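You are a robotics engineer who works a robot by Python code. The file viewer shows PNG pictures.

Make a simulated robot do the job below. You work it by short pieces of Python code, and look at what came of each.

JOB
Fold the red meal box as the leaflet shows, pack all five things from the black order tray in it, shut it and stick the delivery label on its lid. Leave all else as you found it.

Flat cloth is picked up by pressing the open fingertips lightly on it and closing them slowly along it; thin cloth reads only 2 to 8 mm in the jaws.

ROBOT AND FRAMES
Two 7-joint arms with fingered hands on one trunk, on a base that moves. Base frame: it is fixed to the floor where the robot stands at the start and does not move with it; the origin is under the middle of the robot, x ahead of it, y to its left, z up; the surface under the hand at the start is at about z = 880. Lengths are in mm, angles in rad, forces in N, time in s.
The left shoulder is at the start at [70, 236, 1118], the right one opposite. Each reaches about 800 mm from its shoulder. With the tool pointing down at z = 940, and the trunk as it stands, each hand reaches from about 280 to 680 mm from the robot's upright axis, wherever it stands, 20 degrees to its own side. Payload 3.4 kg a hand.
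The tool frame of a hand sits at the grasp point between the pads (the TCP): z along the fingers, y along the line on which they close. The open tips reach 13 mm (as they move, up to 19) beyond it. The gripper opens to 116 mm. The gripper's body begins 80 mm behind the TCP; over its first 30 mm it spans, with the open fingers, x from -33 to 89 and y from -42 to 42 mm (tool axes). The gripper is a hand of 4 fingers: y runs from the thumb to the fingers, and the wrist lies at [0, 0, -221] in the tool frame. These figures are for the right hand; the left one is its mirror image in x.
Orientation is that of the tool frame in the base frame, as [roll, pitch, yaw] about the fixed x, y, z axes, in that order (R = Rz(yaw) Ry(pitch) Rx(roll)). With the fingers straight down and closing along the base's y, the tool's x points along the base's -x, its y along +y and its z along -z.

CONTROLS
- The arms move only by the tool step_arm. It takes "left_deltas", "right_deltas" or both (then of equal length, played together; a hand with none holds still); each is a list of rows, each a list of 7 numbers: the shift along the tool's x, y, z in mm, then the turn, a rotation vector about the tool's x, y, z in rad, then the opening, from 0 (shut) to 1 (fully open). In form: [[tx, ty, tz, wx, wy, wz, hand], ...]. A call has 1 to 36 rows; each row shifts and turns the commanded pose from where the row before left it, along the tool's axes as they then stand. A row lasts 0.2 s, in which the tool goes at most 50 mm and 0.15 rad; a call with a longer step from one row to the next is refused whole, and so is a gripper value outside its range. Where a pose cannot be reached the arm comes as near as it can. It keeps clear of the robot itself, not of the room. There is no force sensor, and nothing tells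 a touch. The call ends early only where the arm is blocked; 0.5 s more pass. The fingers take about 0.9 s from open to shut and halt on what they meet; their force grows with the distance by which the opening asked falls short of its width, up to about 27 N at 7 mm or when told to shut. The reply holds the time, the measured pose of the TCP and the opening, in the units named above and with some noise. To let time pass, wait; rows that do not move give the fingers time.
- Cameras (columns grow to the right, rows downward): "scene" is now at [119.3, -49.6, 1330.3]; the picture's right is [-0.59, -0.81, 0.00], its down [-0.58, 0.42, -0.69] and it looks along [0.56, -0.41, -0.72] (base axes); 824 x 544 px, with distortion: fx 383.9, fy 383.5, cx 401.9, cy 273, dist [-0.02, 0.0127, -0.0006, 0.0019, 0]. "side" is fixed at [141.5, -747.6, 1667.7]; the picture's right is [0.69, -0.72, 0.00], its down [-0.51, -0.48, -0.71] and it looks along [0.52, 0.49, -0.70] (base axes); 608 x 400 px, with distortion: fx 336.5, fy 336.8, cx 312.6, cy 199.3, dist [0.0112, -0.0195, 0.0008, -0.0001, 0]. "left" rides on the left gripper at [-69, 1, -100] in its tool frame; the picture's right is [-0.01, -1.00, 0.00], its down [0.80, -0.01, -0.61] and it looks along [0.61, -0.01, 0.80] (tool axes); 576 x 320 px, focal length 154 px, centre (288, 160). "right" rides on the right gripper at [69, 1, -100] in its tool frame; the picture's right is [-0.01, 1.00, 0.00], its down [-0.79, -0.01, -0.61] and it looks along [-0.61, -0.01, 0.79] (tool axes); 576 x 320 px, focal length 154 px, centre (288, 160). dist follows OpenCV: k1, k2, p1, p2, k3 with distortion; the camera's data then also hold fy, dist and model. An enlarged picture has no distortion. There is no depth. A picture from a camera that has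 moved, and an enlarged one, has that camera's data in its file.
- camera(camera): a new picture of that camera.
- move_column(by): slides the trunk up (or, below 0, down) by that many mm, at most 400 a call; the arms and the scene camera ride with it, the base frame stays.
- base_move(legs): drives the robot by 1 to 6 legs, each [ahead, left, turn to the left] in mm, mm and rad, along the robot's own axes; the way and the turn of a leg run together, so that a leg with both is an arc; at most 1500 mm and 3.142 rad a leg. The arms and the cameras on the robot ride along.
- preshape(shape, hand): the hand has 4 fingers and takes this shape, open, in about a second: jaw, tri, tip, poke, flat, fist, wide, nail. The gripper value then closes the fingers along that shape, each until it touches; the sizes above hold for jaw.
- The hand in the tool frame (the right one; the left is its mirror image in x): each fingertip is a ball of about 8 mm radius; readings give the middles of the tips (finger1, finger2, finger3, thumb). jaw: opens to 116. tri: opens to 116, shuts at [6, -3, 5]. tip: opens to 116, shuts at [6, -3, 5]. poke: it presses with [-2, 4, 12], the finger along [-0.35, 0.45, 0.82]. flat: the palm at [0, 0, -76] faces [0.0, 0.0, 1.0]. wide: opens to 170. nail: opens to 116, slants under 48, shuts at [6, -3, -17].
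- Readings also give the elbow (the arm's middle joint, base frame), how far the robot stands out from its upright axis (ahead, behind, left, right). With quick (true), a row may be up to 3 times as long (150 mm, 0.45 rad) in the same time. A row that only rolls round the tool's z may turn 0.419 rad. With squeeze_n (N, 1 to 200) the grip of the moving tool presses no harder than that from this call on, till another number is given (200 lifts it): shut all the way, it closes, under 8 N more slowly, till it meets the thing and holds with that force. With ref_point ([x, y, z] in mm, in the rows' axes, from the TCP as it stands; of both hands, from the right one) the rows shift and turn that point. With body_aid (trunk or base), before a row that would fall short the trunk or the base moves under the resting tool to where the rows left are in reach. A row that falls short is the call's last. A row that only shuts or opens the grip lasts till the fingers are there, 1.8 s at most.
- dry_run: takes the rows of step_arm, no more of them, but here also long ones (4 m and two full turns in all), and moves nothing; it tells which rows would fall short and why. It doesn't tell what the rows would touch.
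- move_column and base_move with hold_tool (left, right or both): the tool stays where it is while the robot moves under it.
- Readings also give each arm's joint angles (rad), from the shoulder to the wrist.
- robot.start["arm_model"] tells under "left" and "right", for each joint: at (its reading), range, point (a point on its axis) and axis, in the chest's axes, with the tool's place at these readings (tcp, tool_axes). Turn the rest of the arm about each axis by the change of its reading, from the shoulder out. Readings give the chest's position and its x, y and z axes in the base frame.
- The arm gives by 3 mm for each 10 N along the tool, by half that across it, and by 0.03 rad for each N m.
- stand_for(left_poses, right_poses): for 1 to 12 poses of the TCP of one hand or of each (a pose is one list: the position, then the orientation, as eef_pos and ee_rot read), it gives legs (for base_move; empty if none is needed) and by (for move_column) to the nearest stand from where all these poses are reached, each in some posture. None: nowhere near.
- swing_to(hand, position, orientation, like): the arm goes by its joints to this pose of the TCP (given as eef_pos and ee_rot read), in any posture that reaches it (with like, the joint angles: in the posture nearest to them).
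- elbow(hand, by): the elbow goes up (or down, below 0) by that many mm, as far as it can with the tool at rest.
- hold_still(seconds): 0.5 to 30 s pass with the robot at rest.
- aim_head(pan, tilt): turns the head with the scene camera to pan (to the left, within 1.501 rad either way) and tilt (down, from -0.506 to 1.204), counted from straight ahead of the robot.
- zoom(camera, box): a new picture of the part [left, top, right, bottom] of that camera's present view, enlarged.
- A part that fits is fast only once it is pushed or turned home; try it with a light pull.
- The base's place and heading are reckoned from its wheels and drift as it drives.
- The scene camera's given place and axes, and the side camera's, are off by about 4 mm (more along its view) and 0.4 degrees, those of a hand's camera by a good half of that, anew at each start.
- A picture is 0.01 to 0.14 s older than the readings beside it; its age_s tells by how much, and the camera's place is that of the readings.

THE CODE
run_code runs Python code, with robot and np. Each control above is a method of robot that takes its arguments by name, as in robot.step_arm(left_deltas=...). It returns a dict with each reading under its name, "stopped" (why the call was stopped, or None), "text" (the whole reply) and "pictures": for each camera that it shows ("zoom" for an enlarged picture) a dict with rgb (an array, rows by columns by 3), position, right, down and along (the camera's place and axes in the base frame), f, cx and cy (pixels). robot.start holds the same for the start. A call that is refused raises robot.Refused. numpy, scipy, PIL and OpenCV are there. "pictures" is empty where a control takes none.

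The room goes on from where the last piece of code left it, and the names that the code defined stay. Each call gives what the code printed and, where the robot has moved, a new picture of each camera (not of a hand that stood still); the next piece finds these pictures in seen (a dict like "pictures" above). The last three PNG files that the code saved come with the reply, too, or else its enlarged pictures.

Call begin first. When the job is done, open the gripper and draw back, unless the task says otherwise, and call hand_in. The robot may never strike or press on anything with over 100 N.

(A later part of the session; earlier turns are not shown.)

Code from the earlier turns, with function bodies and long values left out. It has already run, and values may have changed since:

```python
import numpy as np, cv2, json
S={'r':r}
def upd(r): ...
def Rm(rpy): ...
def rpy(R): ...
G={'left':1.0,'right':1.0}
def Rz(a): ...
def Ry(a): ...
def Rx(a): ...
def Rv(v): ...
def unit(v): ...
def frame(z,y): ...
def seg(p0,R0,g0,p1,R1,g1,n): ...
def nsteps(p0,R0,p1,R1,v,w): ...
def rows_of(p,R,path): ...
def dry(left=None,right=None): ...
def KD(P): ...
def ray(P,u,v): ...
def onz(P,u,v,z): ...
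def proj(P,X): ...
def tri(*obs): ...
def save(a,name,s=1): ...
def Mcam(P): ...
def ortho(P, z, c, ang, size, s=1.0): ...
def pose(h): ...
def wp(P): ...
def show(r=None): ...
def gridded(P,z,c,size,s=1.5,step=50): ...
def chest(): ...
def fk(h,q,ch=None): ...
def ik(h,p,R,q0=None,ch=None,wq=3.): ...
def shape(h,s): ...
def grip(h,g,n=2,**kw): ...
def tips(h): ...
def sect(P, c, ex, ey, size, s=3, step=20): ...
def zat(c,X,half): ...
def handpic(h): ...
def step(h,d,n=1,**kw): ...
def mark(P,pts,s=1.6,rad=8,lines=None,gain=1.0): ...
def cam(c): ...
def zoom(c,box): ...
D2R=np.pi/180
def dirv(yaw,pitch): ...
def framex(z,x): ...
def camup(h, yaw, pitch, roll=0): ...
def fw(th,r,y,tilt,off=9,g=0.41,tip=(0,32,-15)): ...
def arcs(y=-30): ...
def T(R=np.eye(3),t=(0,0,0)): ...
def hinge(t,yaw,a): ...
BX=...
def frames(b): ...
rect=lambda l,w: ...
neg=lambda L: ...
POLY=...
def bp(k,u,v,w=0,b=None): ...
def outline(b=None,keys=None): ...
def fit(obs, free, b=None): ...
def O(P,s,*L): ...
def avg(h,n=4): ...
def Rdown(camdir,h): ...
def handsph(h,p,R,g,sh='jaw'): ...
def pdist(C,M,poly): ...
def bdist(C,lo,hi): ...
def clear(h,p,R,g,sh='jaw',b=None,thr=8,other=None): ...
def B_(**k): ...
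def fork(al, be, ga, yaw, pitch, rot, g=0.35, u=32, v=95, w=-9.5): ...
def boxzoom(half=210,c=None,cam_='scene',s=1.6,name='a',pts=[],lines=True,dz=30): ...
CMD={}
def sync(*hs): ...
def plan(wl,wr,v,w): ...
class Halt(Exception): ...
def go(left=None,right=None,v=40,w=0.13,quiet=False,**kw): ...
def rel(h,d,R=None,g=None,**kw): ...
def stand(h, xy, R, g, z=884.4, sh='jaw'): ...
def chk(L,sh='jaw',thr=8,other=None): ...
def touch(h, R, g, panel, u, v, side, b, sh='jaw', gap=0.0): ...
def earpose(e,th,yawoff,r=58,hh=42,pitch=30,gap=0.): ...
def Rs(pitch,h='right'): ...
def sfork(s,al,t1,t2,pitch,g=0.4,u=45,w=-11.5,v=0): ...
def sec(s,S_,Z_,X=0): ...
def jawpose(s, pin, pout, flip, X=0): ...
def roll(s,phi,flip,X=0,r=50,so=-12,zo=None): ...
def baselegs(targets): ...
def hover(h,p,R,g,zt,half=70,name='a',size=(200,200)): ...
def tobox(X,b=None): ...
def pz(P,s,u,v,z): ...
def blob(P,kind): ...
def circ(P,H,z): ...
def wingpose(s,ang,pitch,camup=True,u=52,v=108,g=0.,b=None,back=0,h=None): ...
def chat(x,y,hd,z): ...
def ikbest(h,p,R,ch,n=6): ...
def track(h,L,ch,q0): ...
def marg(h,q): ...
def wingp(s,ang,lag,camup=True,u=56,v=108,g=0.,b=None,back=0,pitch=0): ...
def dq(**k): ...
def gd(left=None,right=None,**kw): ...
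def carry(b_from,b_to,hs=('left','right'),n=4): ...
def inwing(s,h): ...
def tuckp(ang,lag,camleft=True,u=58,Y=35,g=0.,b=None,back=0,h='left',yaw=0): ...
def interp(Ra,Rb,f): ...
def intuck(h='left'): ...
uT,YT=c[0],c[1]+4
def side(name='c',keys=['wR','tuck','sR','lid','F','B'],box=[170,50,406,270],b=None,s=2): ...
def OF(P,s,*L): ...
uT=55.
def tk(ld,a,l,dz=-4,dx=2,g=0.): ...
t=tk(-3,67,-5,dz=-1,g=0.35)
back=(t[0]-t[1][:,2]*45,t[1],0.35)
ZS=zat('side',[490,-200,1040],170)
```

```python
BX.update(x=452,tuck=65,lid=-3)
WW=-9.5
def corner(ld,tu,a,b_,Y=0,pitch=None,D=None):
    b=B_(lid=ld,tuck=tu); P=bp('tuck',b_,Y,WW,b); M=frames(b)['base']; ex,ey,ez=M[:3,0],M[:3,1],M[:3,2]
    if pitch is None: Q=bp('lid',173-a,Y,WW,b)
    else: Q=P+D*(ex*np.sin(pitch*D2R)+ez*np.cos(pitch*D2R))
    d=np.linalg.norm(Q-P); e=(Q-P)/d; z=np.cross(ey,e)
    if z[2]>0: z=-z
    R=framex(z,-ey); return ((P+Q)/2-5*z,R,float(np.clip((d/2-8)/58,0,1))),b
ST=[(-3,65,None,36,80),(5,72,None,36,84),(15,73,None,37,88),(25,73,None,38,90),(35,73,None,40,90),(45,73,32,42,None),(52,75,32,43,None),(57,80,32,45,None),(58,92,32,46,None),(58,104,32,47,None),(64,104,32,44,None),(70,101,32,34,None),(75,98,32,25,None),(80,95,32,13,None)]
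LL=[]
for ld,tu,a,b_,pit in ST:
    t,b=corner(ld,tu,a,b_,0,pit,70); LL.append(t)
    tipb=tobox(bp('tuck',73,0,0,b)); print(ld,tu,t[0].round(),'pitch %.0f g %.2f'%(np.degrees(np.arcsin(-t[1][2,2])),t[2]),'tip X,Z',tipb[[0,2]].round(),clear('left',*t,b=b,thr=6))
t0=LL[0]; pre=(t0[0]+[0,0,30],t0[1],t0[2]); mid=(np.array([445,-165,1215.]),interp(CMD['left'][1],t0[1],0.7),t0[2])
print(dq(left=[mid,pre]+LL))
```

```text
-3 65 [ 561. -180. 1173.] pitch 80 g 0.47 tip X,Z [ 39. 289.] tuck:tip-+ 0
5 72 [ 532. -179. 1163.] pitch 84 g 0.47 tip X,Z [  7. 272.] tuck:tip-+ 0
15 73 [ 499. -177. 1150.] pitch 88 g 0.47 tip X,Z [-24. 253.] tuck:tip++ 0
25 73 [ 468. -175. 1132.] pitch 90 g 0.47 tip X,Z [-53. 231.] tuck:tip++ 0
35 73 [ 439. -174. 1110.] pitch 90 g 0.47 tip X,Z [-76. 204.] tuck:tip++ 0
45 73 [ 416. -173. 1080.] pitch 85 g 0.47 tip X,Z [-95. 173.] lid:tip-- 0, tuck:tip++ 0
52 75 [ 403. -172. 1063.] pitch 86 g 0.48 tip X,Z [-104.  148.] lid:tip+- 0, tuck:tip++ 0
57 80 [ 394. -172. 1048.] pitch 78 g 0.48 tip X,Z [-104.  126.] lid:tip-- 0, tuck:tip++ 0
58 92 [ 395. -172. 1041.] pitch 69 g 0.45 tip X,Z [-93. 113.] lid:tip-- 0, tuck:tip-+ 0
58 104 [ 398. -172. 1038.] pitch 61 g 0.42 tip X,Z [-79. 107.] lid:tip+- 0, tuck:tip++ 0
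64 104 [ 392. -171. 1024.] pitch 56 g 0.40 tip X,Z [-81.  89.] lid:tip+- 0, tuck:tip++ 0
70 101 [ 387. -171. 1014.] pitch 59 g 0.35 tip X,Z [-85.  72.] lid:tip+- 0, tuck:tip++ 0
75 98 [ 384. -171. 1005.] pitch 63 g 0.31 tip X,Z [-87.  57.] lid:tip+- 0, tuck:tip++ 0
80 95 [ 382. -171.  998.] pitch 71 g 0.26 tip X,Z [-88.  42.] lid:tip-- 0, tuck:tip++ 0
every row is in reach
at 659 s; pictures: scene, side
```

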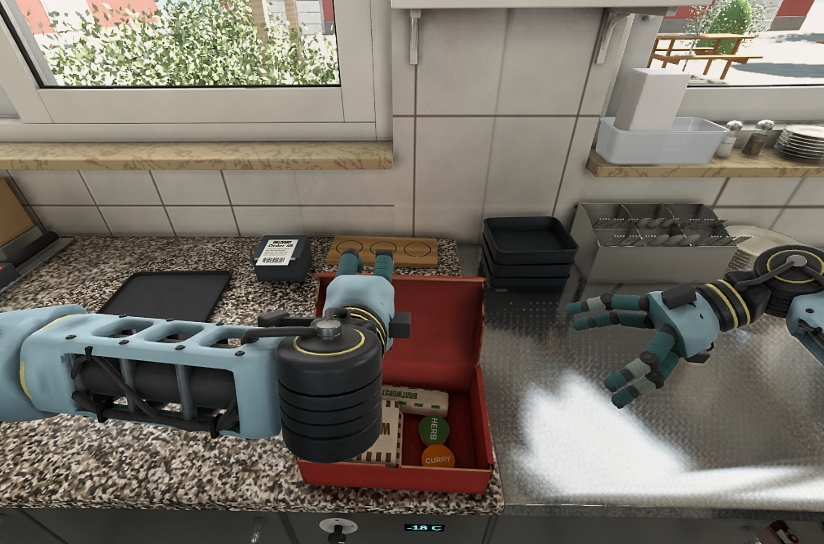

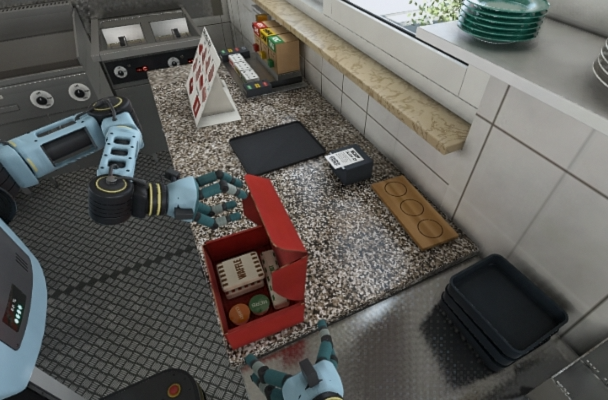

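```python
pre=(t0[0]+[0,0,35],t0[1],t0[2])
W_=[(CMD['left'][0],CMD['left'][1],0.35),mid,pre]
for i in range(2):
    for f in (0.25,0.5,0.75,1):
        c_=clear('left',W_[i][0]*(1-f)+W_[i+1][0]*f,interp(W_[i][1],W_[i+1][1],f),0.47,thr=12)
        if c_: print(i,f,c_)
OFF=np.array([2.,2.5,-1.])
def of(t): return (t[0]+OFF,t[1],t[2])
gd(left=[mid,pre],v=25,w=0.12)
gd(left=[of(t) for t in LL[:4]],v=8,w=0.07,squeeze_n=200)
BX.update(lid=25,tuck=73)
ZR=side('c',box=[140,0,436,240],s=2.4)
ZA=zat('scene',[450,-180,1000],190); save(mark(ZA,[],1.7,lines=outline(BX,['wL','wR','F'])),'a')
```

```text
left at [ 562.1 -182.5 1209.8] err [ 1.  -2.3  1.4] rot 0.008 w 54.2 q [ 1.88 -0.28 -1.31  0.27  1.39 -1.75 -2.64]
left at [ 468.5 -175.2 1132. ] err [-1.5 -2.4  0.8] rot 0.008 w 54.6 q [ 1.64  0.14 -1.31  1.19  1.53 -1.85 -2.13]
at 667 s; pictures: scene, left, side, c.png, a.png
```

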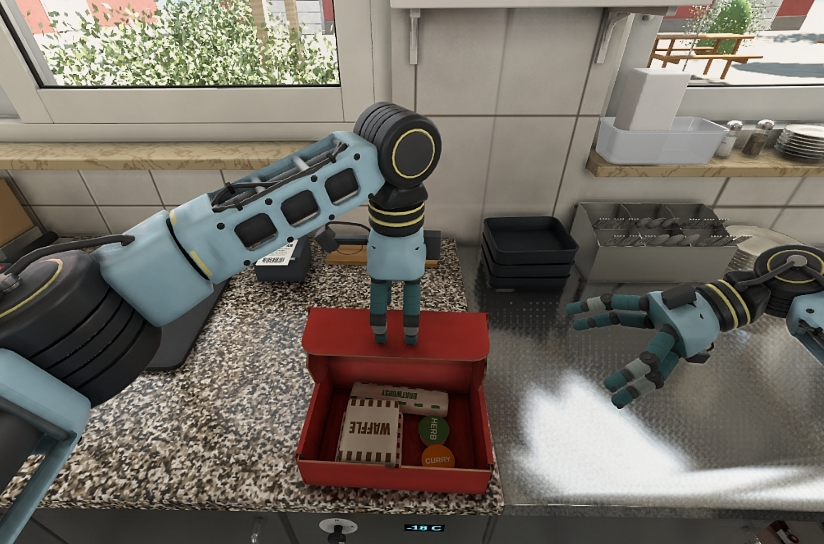

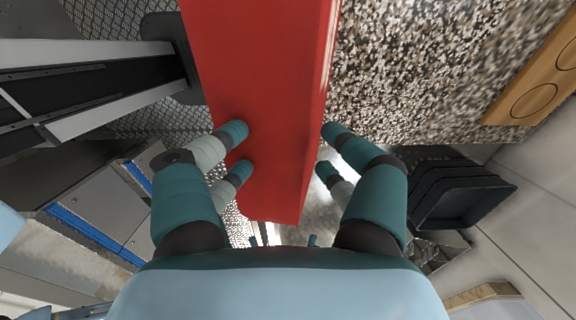

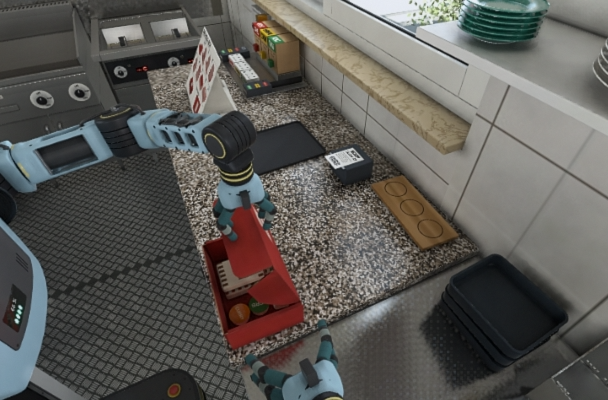

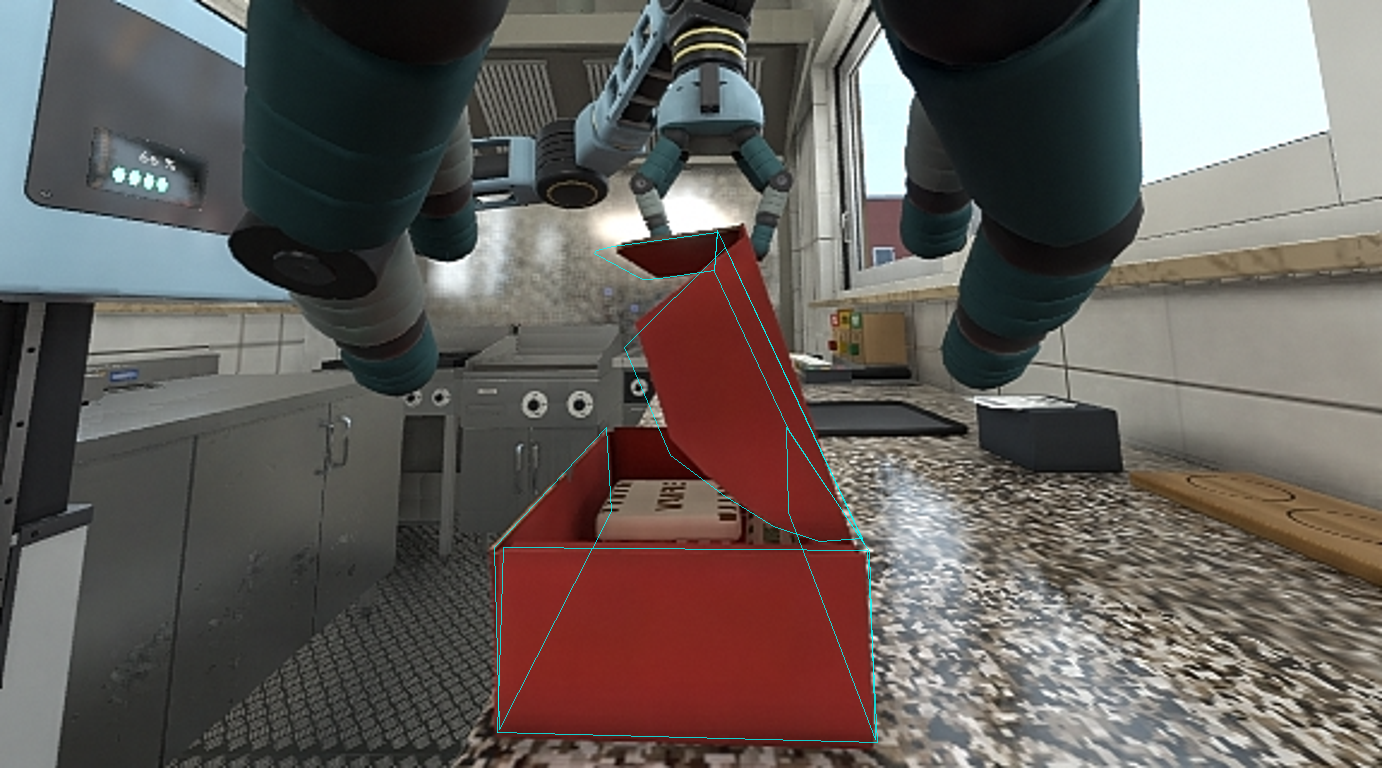

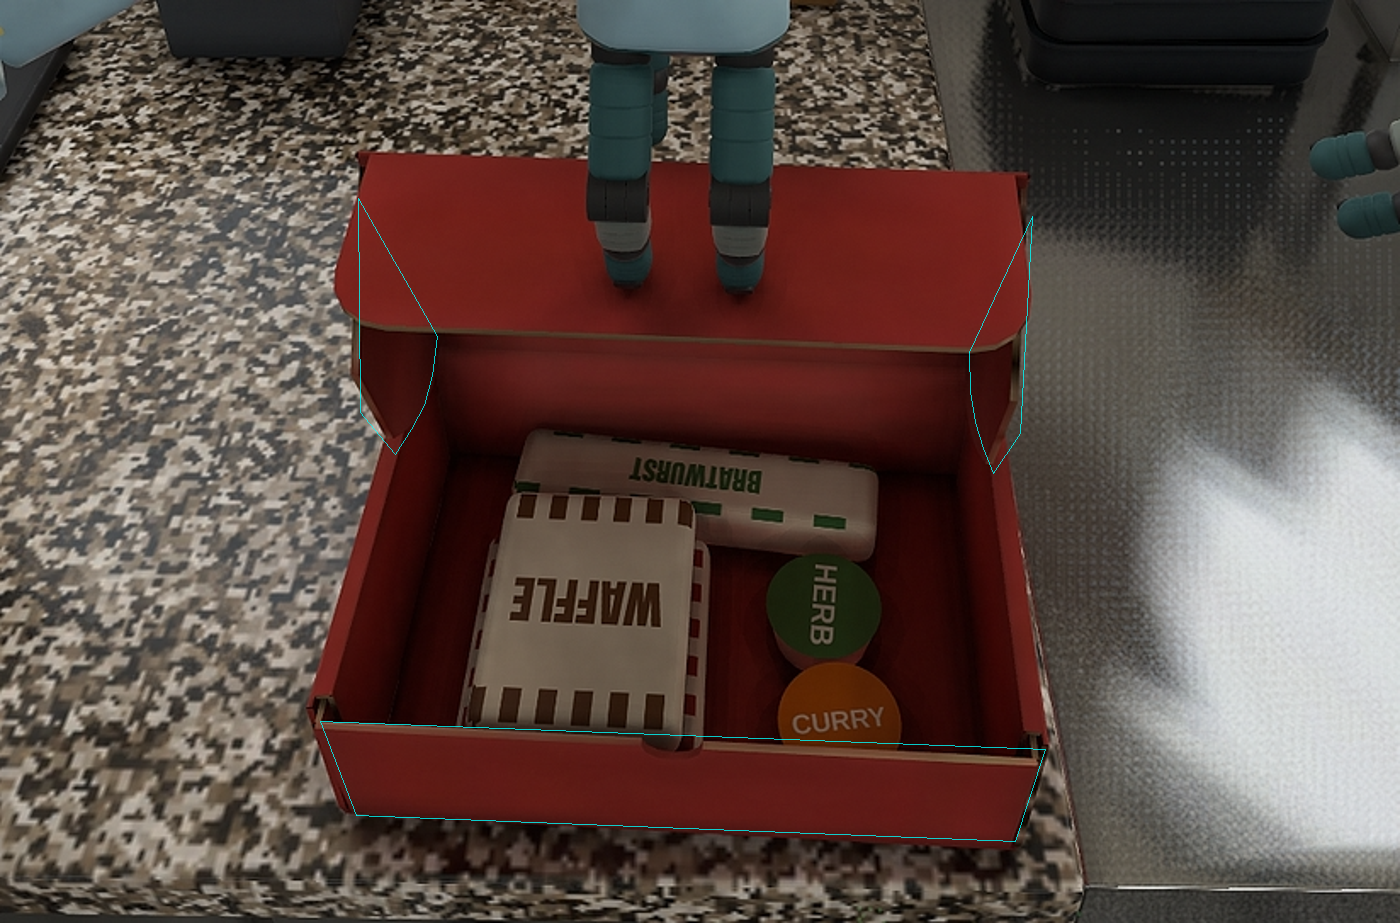

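```python
gd(left=[of(t) for t in LL[4:6]],v=6,w=0.06)
BX.update(lid=45,tuck=73)
ZR=side('c',box=[140,0,436,240],s=2.4)
ZA=zat('scene',[450,-180,980],170); save(mark(ZA,[],1.7,lines=outline(BX,['F'])),'a')
ZS=zat('side',[460,-200,980],150); save(ZS,'b',1.8)
```

```text
left at [ 416.4 -172.  1081.8] err [-1.7 -1.8  2.5] rot 0.009 w 53.8 q [ 1.54  0.25 -1.35  1.44  1.58 -1.81 -1.98]
at 670 s; pictures: scene, left, side, c.png, a.png, b.png
```

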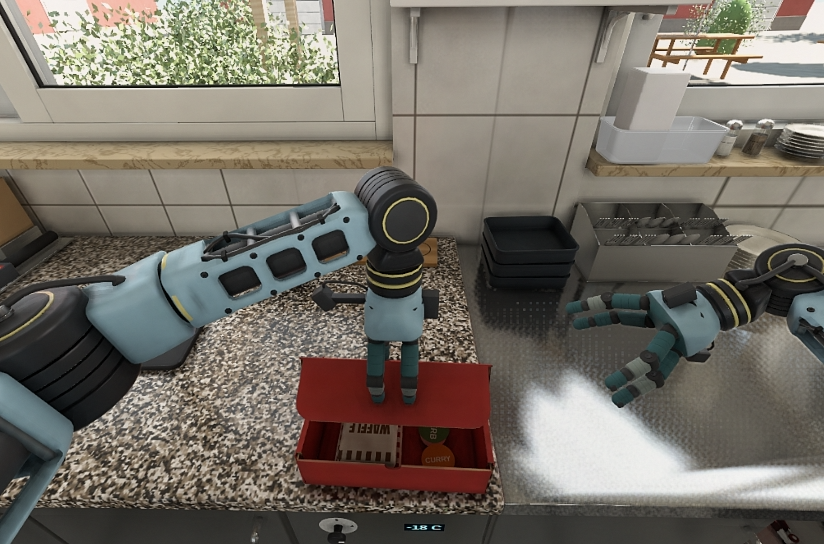

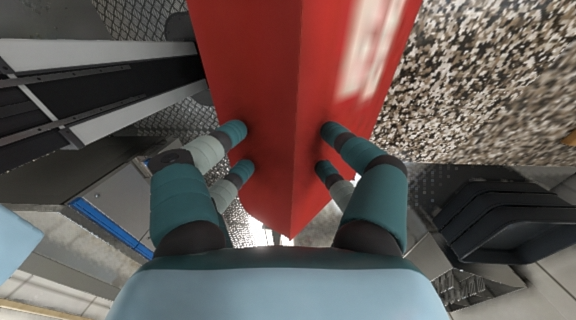

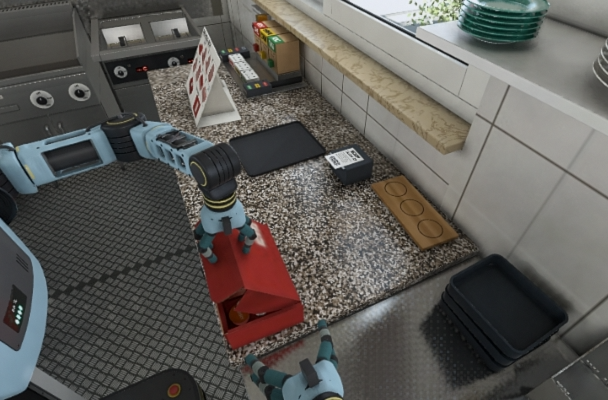

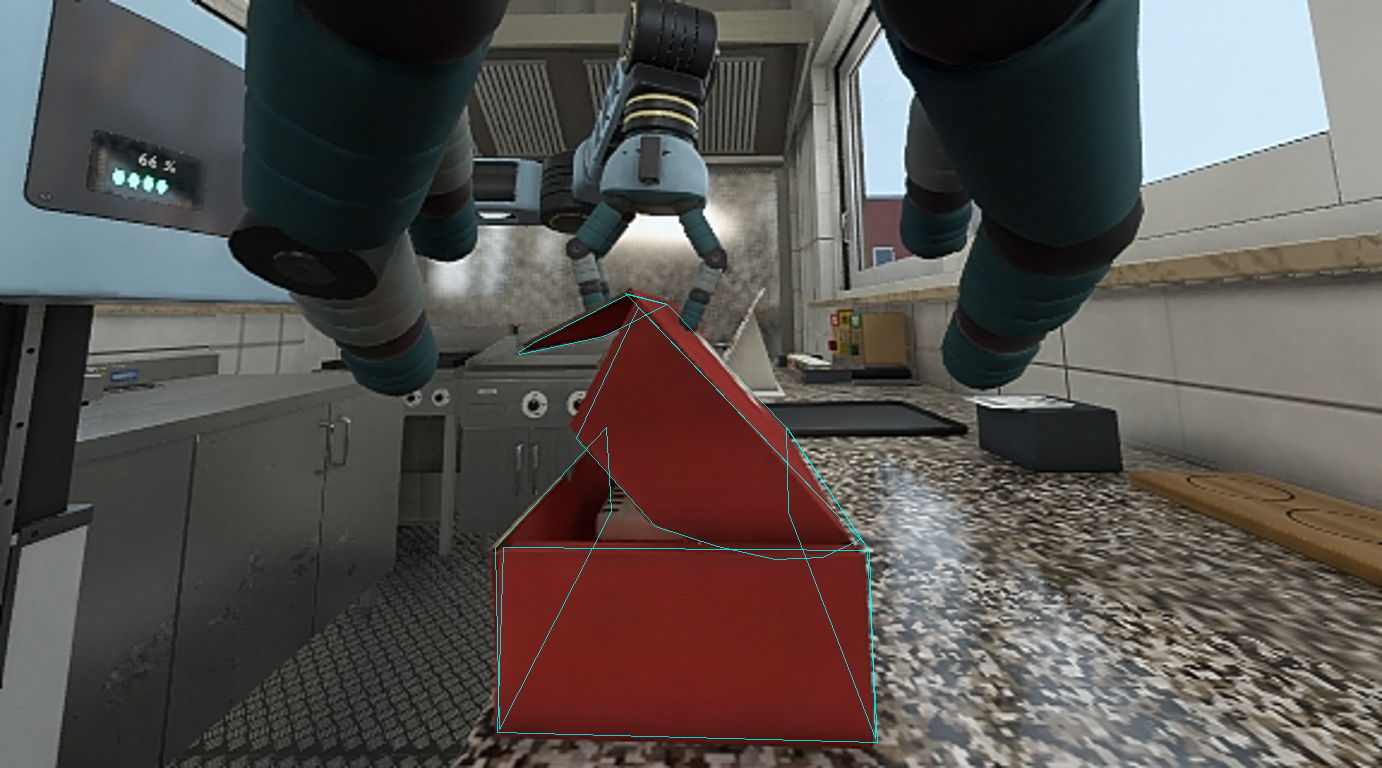

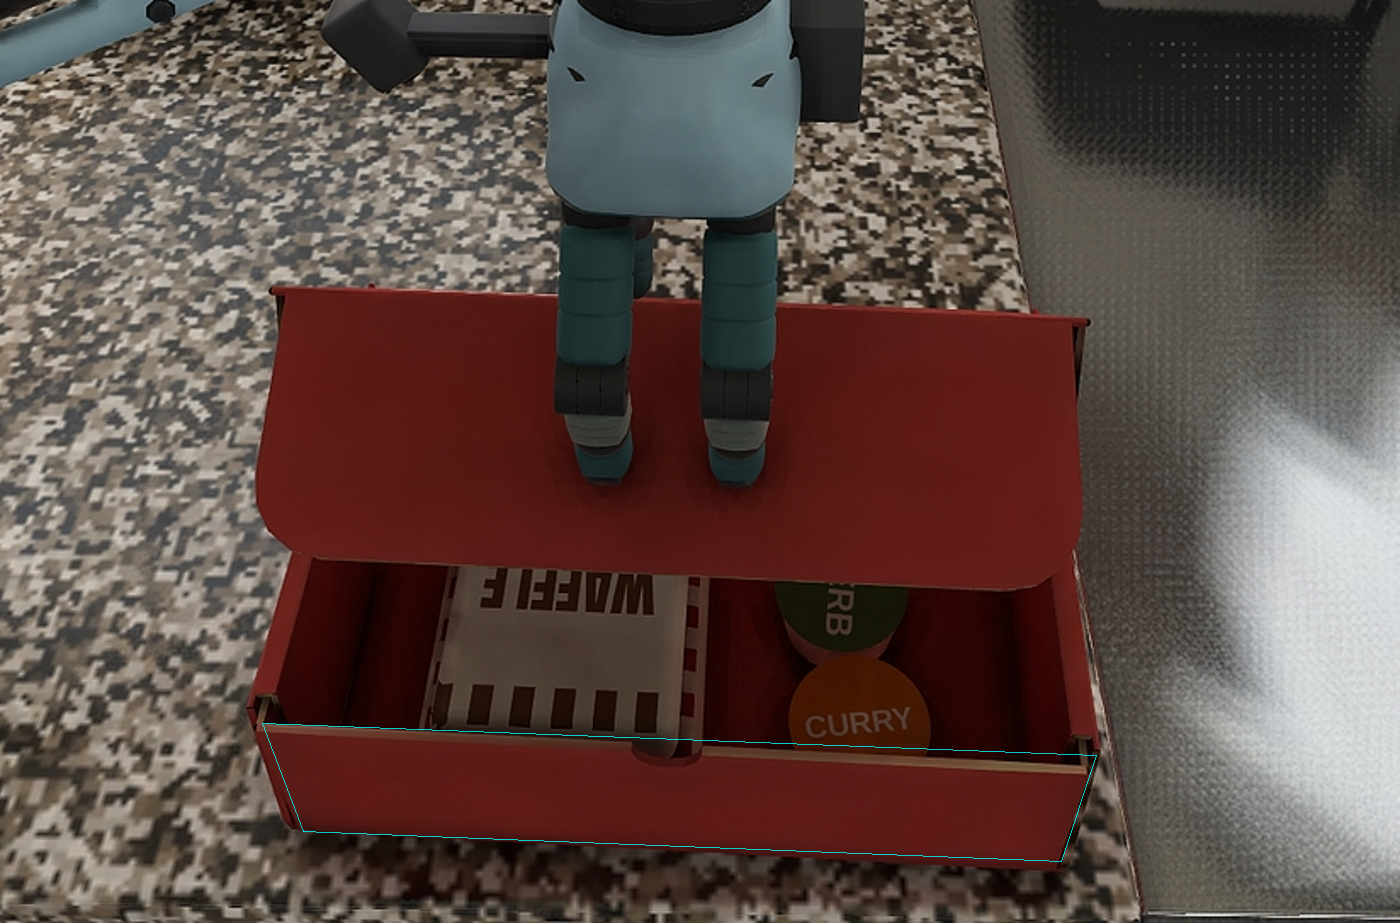

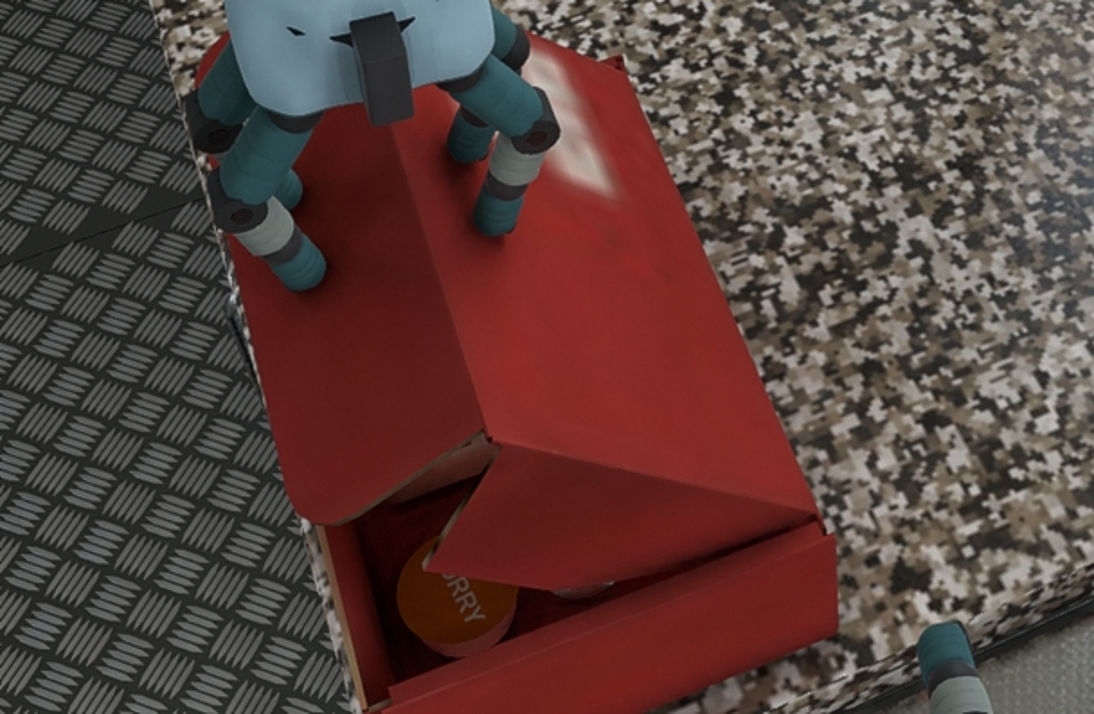

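```python
OFF=np.array([2.,2.5,-2.])
gd(left=[of(t) for t in LL[6:9]],v=5,w=0.05)
BX.update(lid=58,tuck=92)
ZR=side('c',box=[170,0,406,170],s=2.4)
ZA=zat('scene',[440,-180,970],160); save(mark(ZA,[],1.7,lines=outline(BX,['F'])),'a')
ZS=zat('side',[440,-200,960],150); save(ZS,'b',1.8)
```

```text
left at [ 396.2 -171.1 1040.6] err [-1.  -2.   1.2] rot 0.012 w 53.9 q [ 1.49  0.4  -1.48  1.97  1.16 -1.63 -1.65]
at 673 s; pictures: scene, left, side, c.png, a.png, b.png
```

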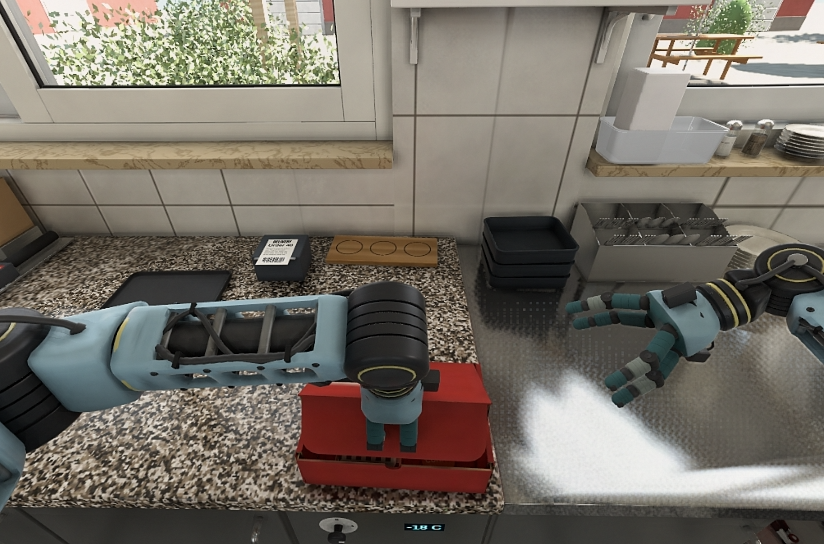

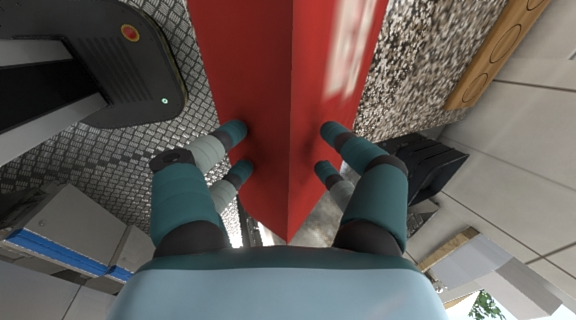

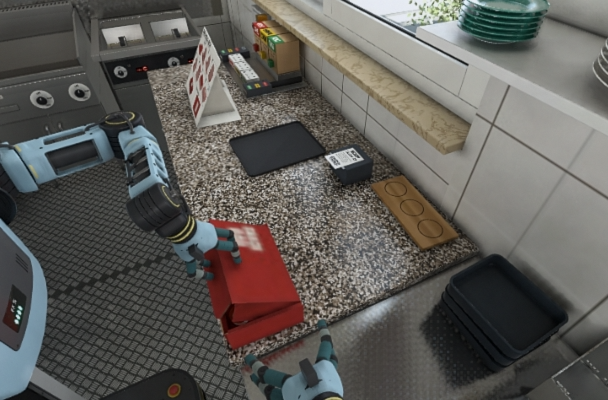

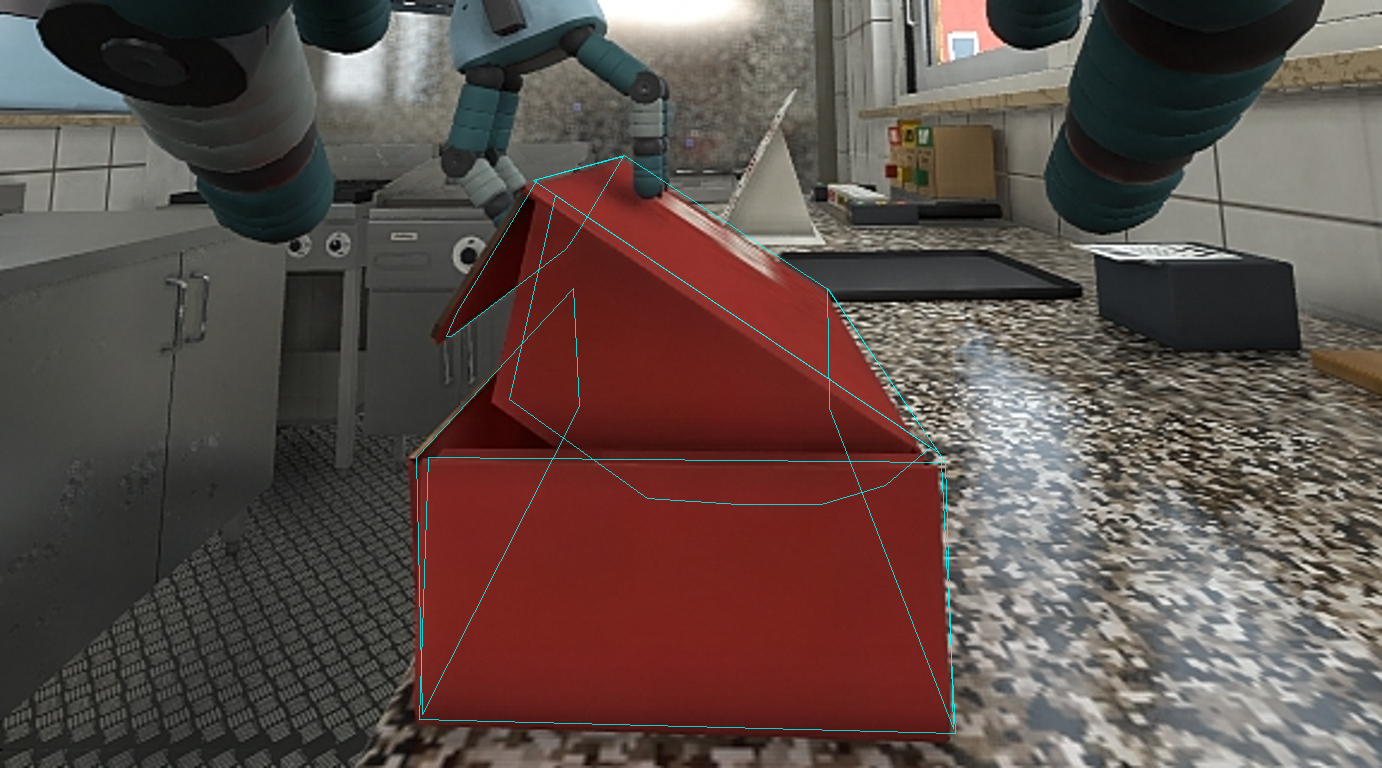

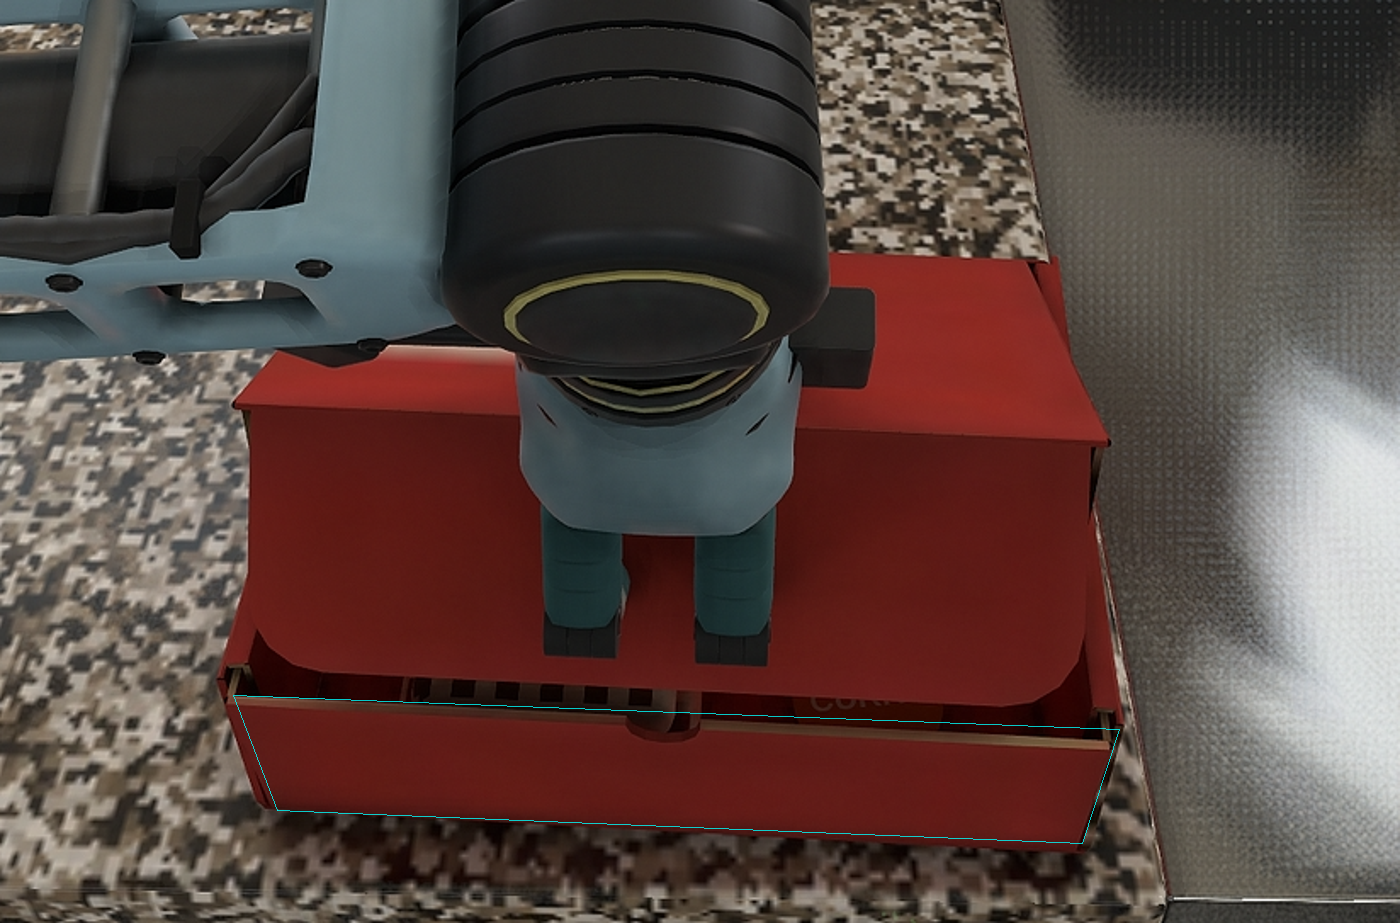

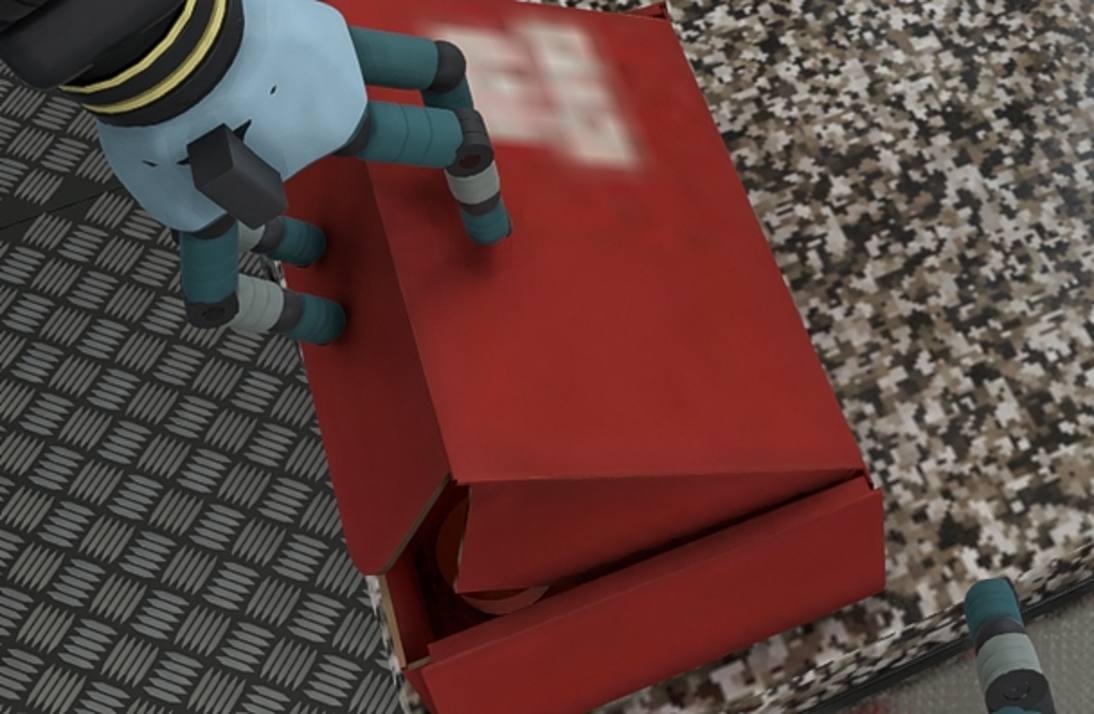

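```python
OFF=np.array([3.,2.5,-1.])
tA,_=corner(58,99,32,47); tB,_=corner(58,106,32,47)
gd(left=[of(tA),of(tB)],v=4,w=0.05)
BX.update(lid=58,tuck=104)
ZR=side('c',box=[170,0,406,170],s=2.4)
ZS=zat('side',[400,-230,970],90); save(ZS,'b',1.8)
print(S['r']['left_width'],tips('left').round(1))
```

```text
left at [ 401.1 -171.4 1037. ] err [-0.8 -2.1  0.8] rot 0.007 w 49.0 q [ 1.49  0.42 -1.57  2.08  0.96 -1.6  -1.54]
49.0 [[ 376.3 -150.9 1016.5]
 [ 374.9 -189.1 1015.5]
 [ 429.4 -190.9 1050.2]
 [ 432.9 -154.3 1049.9]]
at 675 s; pictures: scene, left, side, c.png, b.png
```

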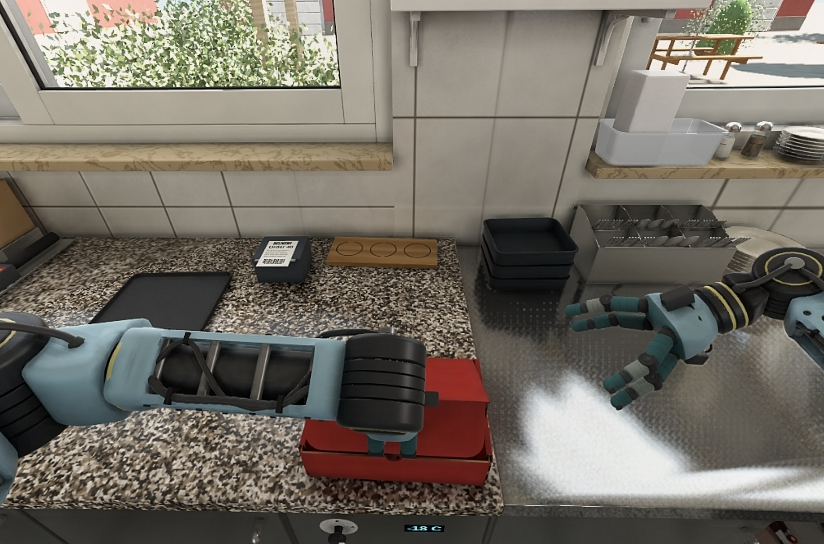

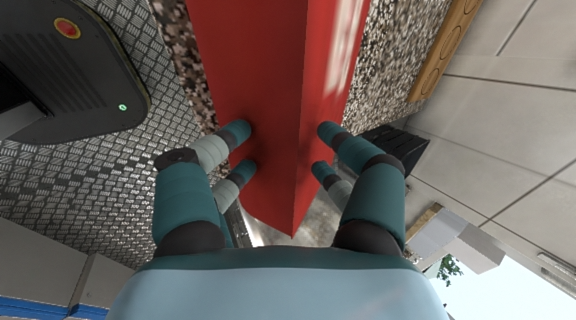

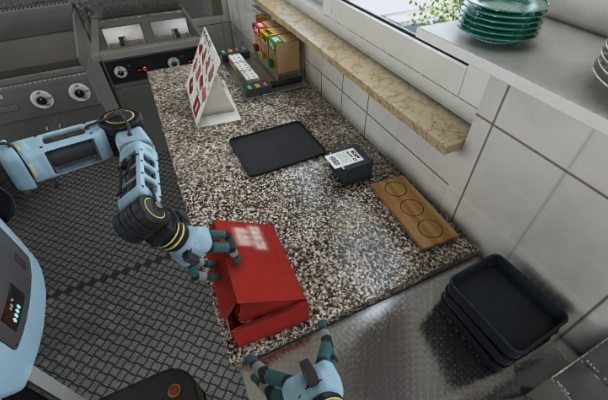

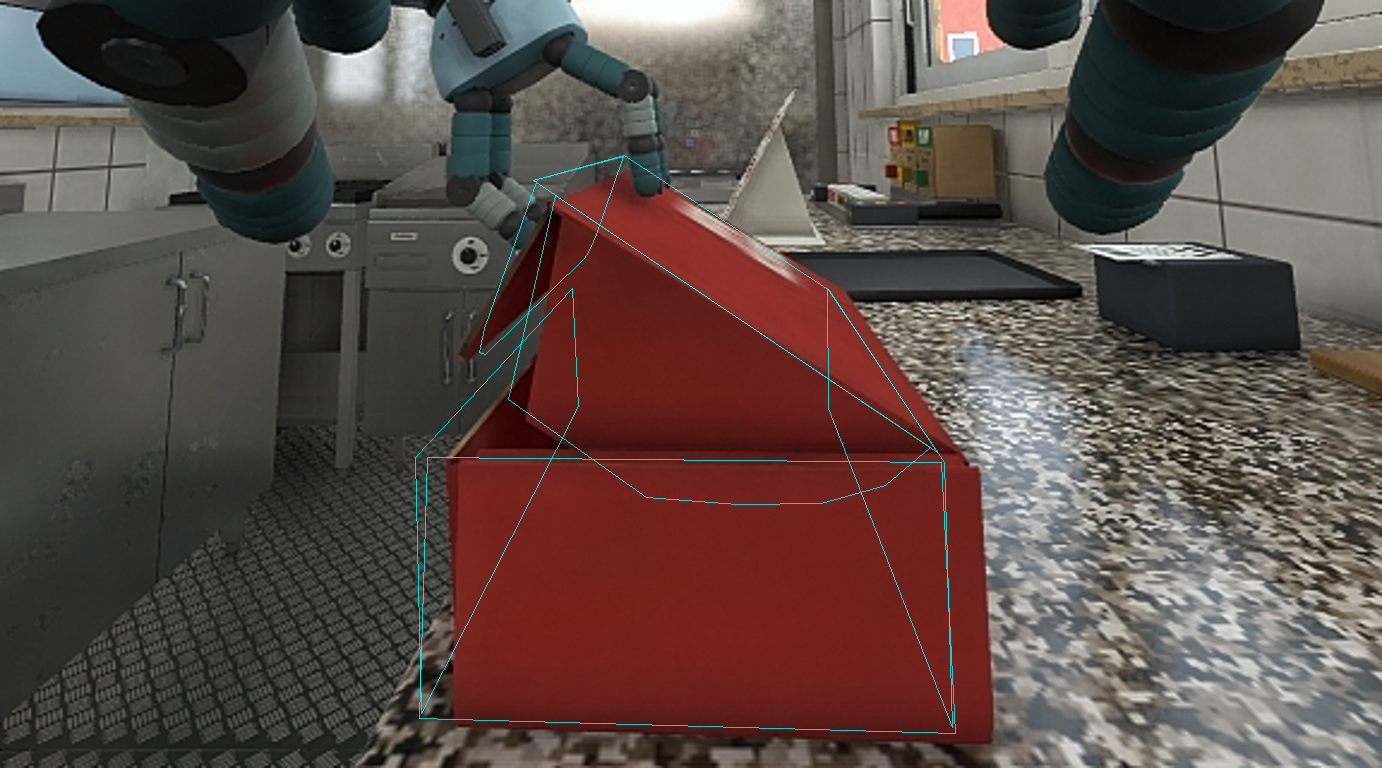

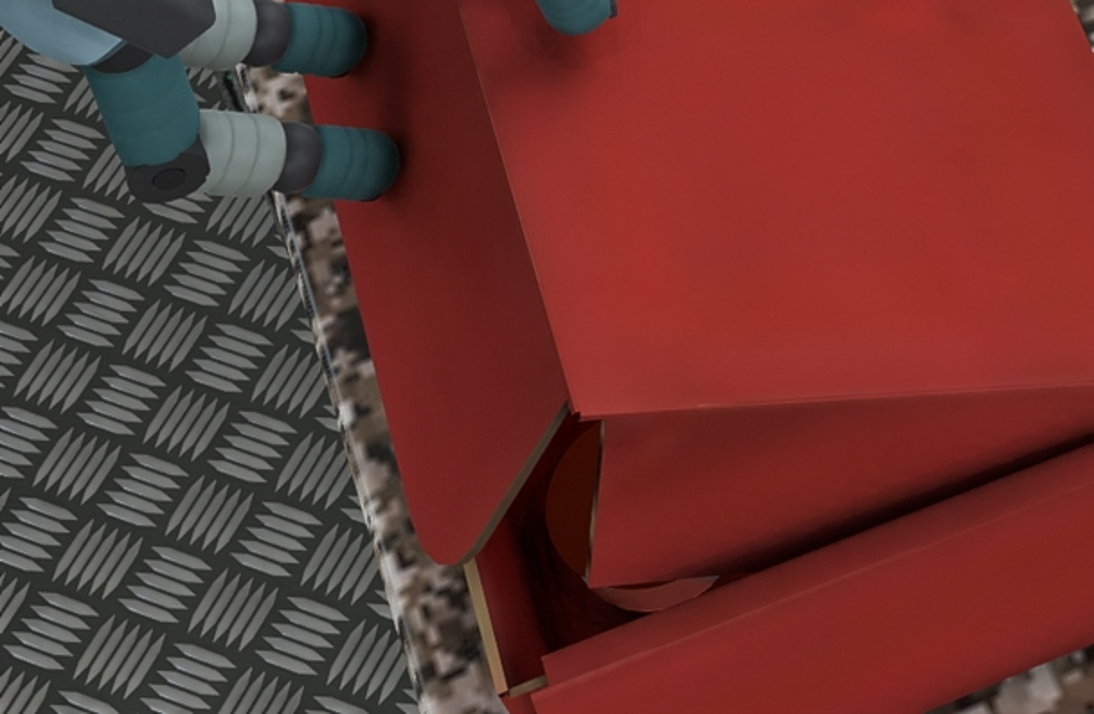

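```python
b=dict(BX)
fit(OF(ZR,2.4,(459,461,'sR',82,-88,-2),(978,468,'sR',82,88,-2),(992,743,'sR',0,88,-2),(458,725,'sR',0,-88,-2),(553,203,'lid',173,-123.5,-1),(465,358,'tuck',70,-112),(628,170,'lid',173,123.5,-1),(848,290,'B',81,131)),['x','y','z','yaw','lid','tuck'],b)
ZA=zat('scene',[450,-180,950],160); save(mark(ZA,[],1.7,lines=outline(B_(x=b['x'],yaw=b['yaw'],lid=b['lid'],tuck=b['tuck']),['F','lid','tuck'])),'a')
def stop_pose(lx,ly,g,gap,zc=940,b=None,Y=0):
    b=b or BX; Rb=Rz(b['yaw']*D2R); z=Rb@unit([np.tan(lx*D2R),np.tan(ly*D2R),-1]); 
    yv=np.cross(z,Rb[:,0]); yv=Rb@unit([0,1,np.tan(ly*D2R)]); R=frame(z,yv)
    if R[0,0]<0: R=frame(z,-yv)
    C0,r,nm=handsph('right',np.zeros(3),R,g); M=frames(b)
    for X in np.arange(170,80,-0.5):
        p=bp('base',X,Y,0,b); p[2]=zc
        if min((pdist(C0+p,M[k],POLY[k])-r).min() for k in ('B','lid'))<=gap+1.5: break
    return p,R,g
bb=B_(x=b['x'],yaw=b['yaw'],lid=b['lid'],tuck=b['tuck'])
for lx,ly in ((15,15),(22,15),(12,25)):
    t=stop_pose(lx,ly,0.55,0,b=bb); up=(t[0]+[10,-40,110],t[1],t[2]); up2=(t[0]+[10,0,40],t[1],t[2])
    v1=(np.array([500,-400,1100.]),interp(CMD['right'][1],t[1],0.6),0.55)
    print(lx,ly,t[0].round(),clear('right',*t,b=bb,thr=12,other=(*CMD['left'],G['left'])),dq(right=[v1,up,up2,t])[:150])
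```

```text
{'x': 464.4, 'y': -173.6, 'z': 881.5, 'yaw': -3.0, 'lid': 61.4, 'tuck': 88.1} res mm [-1.  -0.4 -0.1  0.1 -0.9  1.2  1.9 -0.2 -0.  -0.7  1.4 -2.1 -4.6  1.4
  2.9  0.5]
15 15 [ 597. -182.  940.] B:fin-+ 1, lid:fin-+ 1 every row is in reach
22 15 [ 604. -182.  940.] B:prox-+ 1, lid:prox-+ 1 every row is in reach
12 25 [ 597. -182.  940.] B:prox-+ 1, lid:prox-+ 1 every row is in reach
at 675 s; pictures: scene, side, a.png
```

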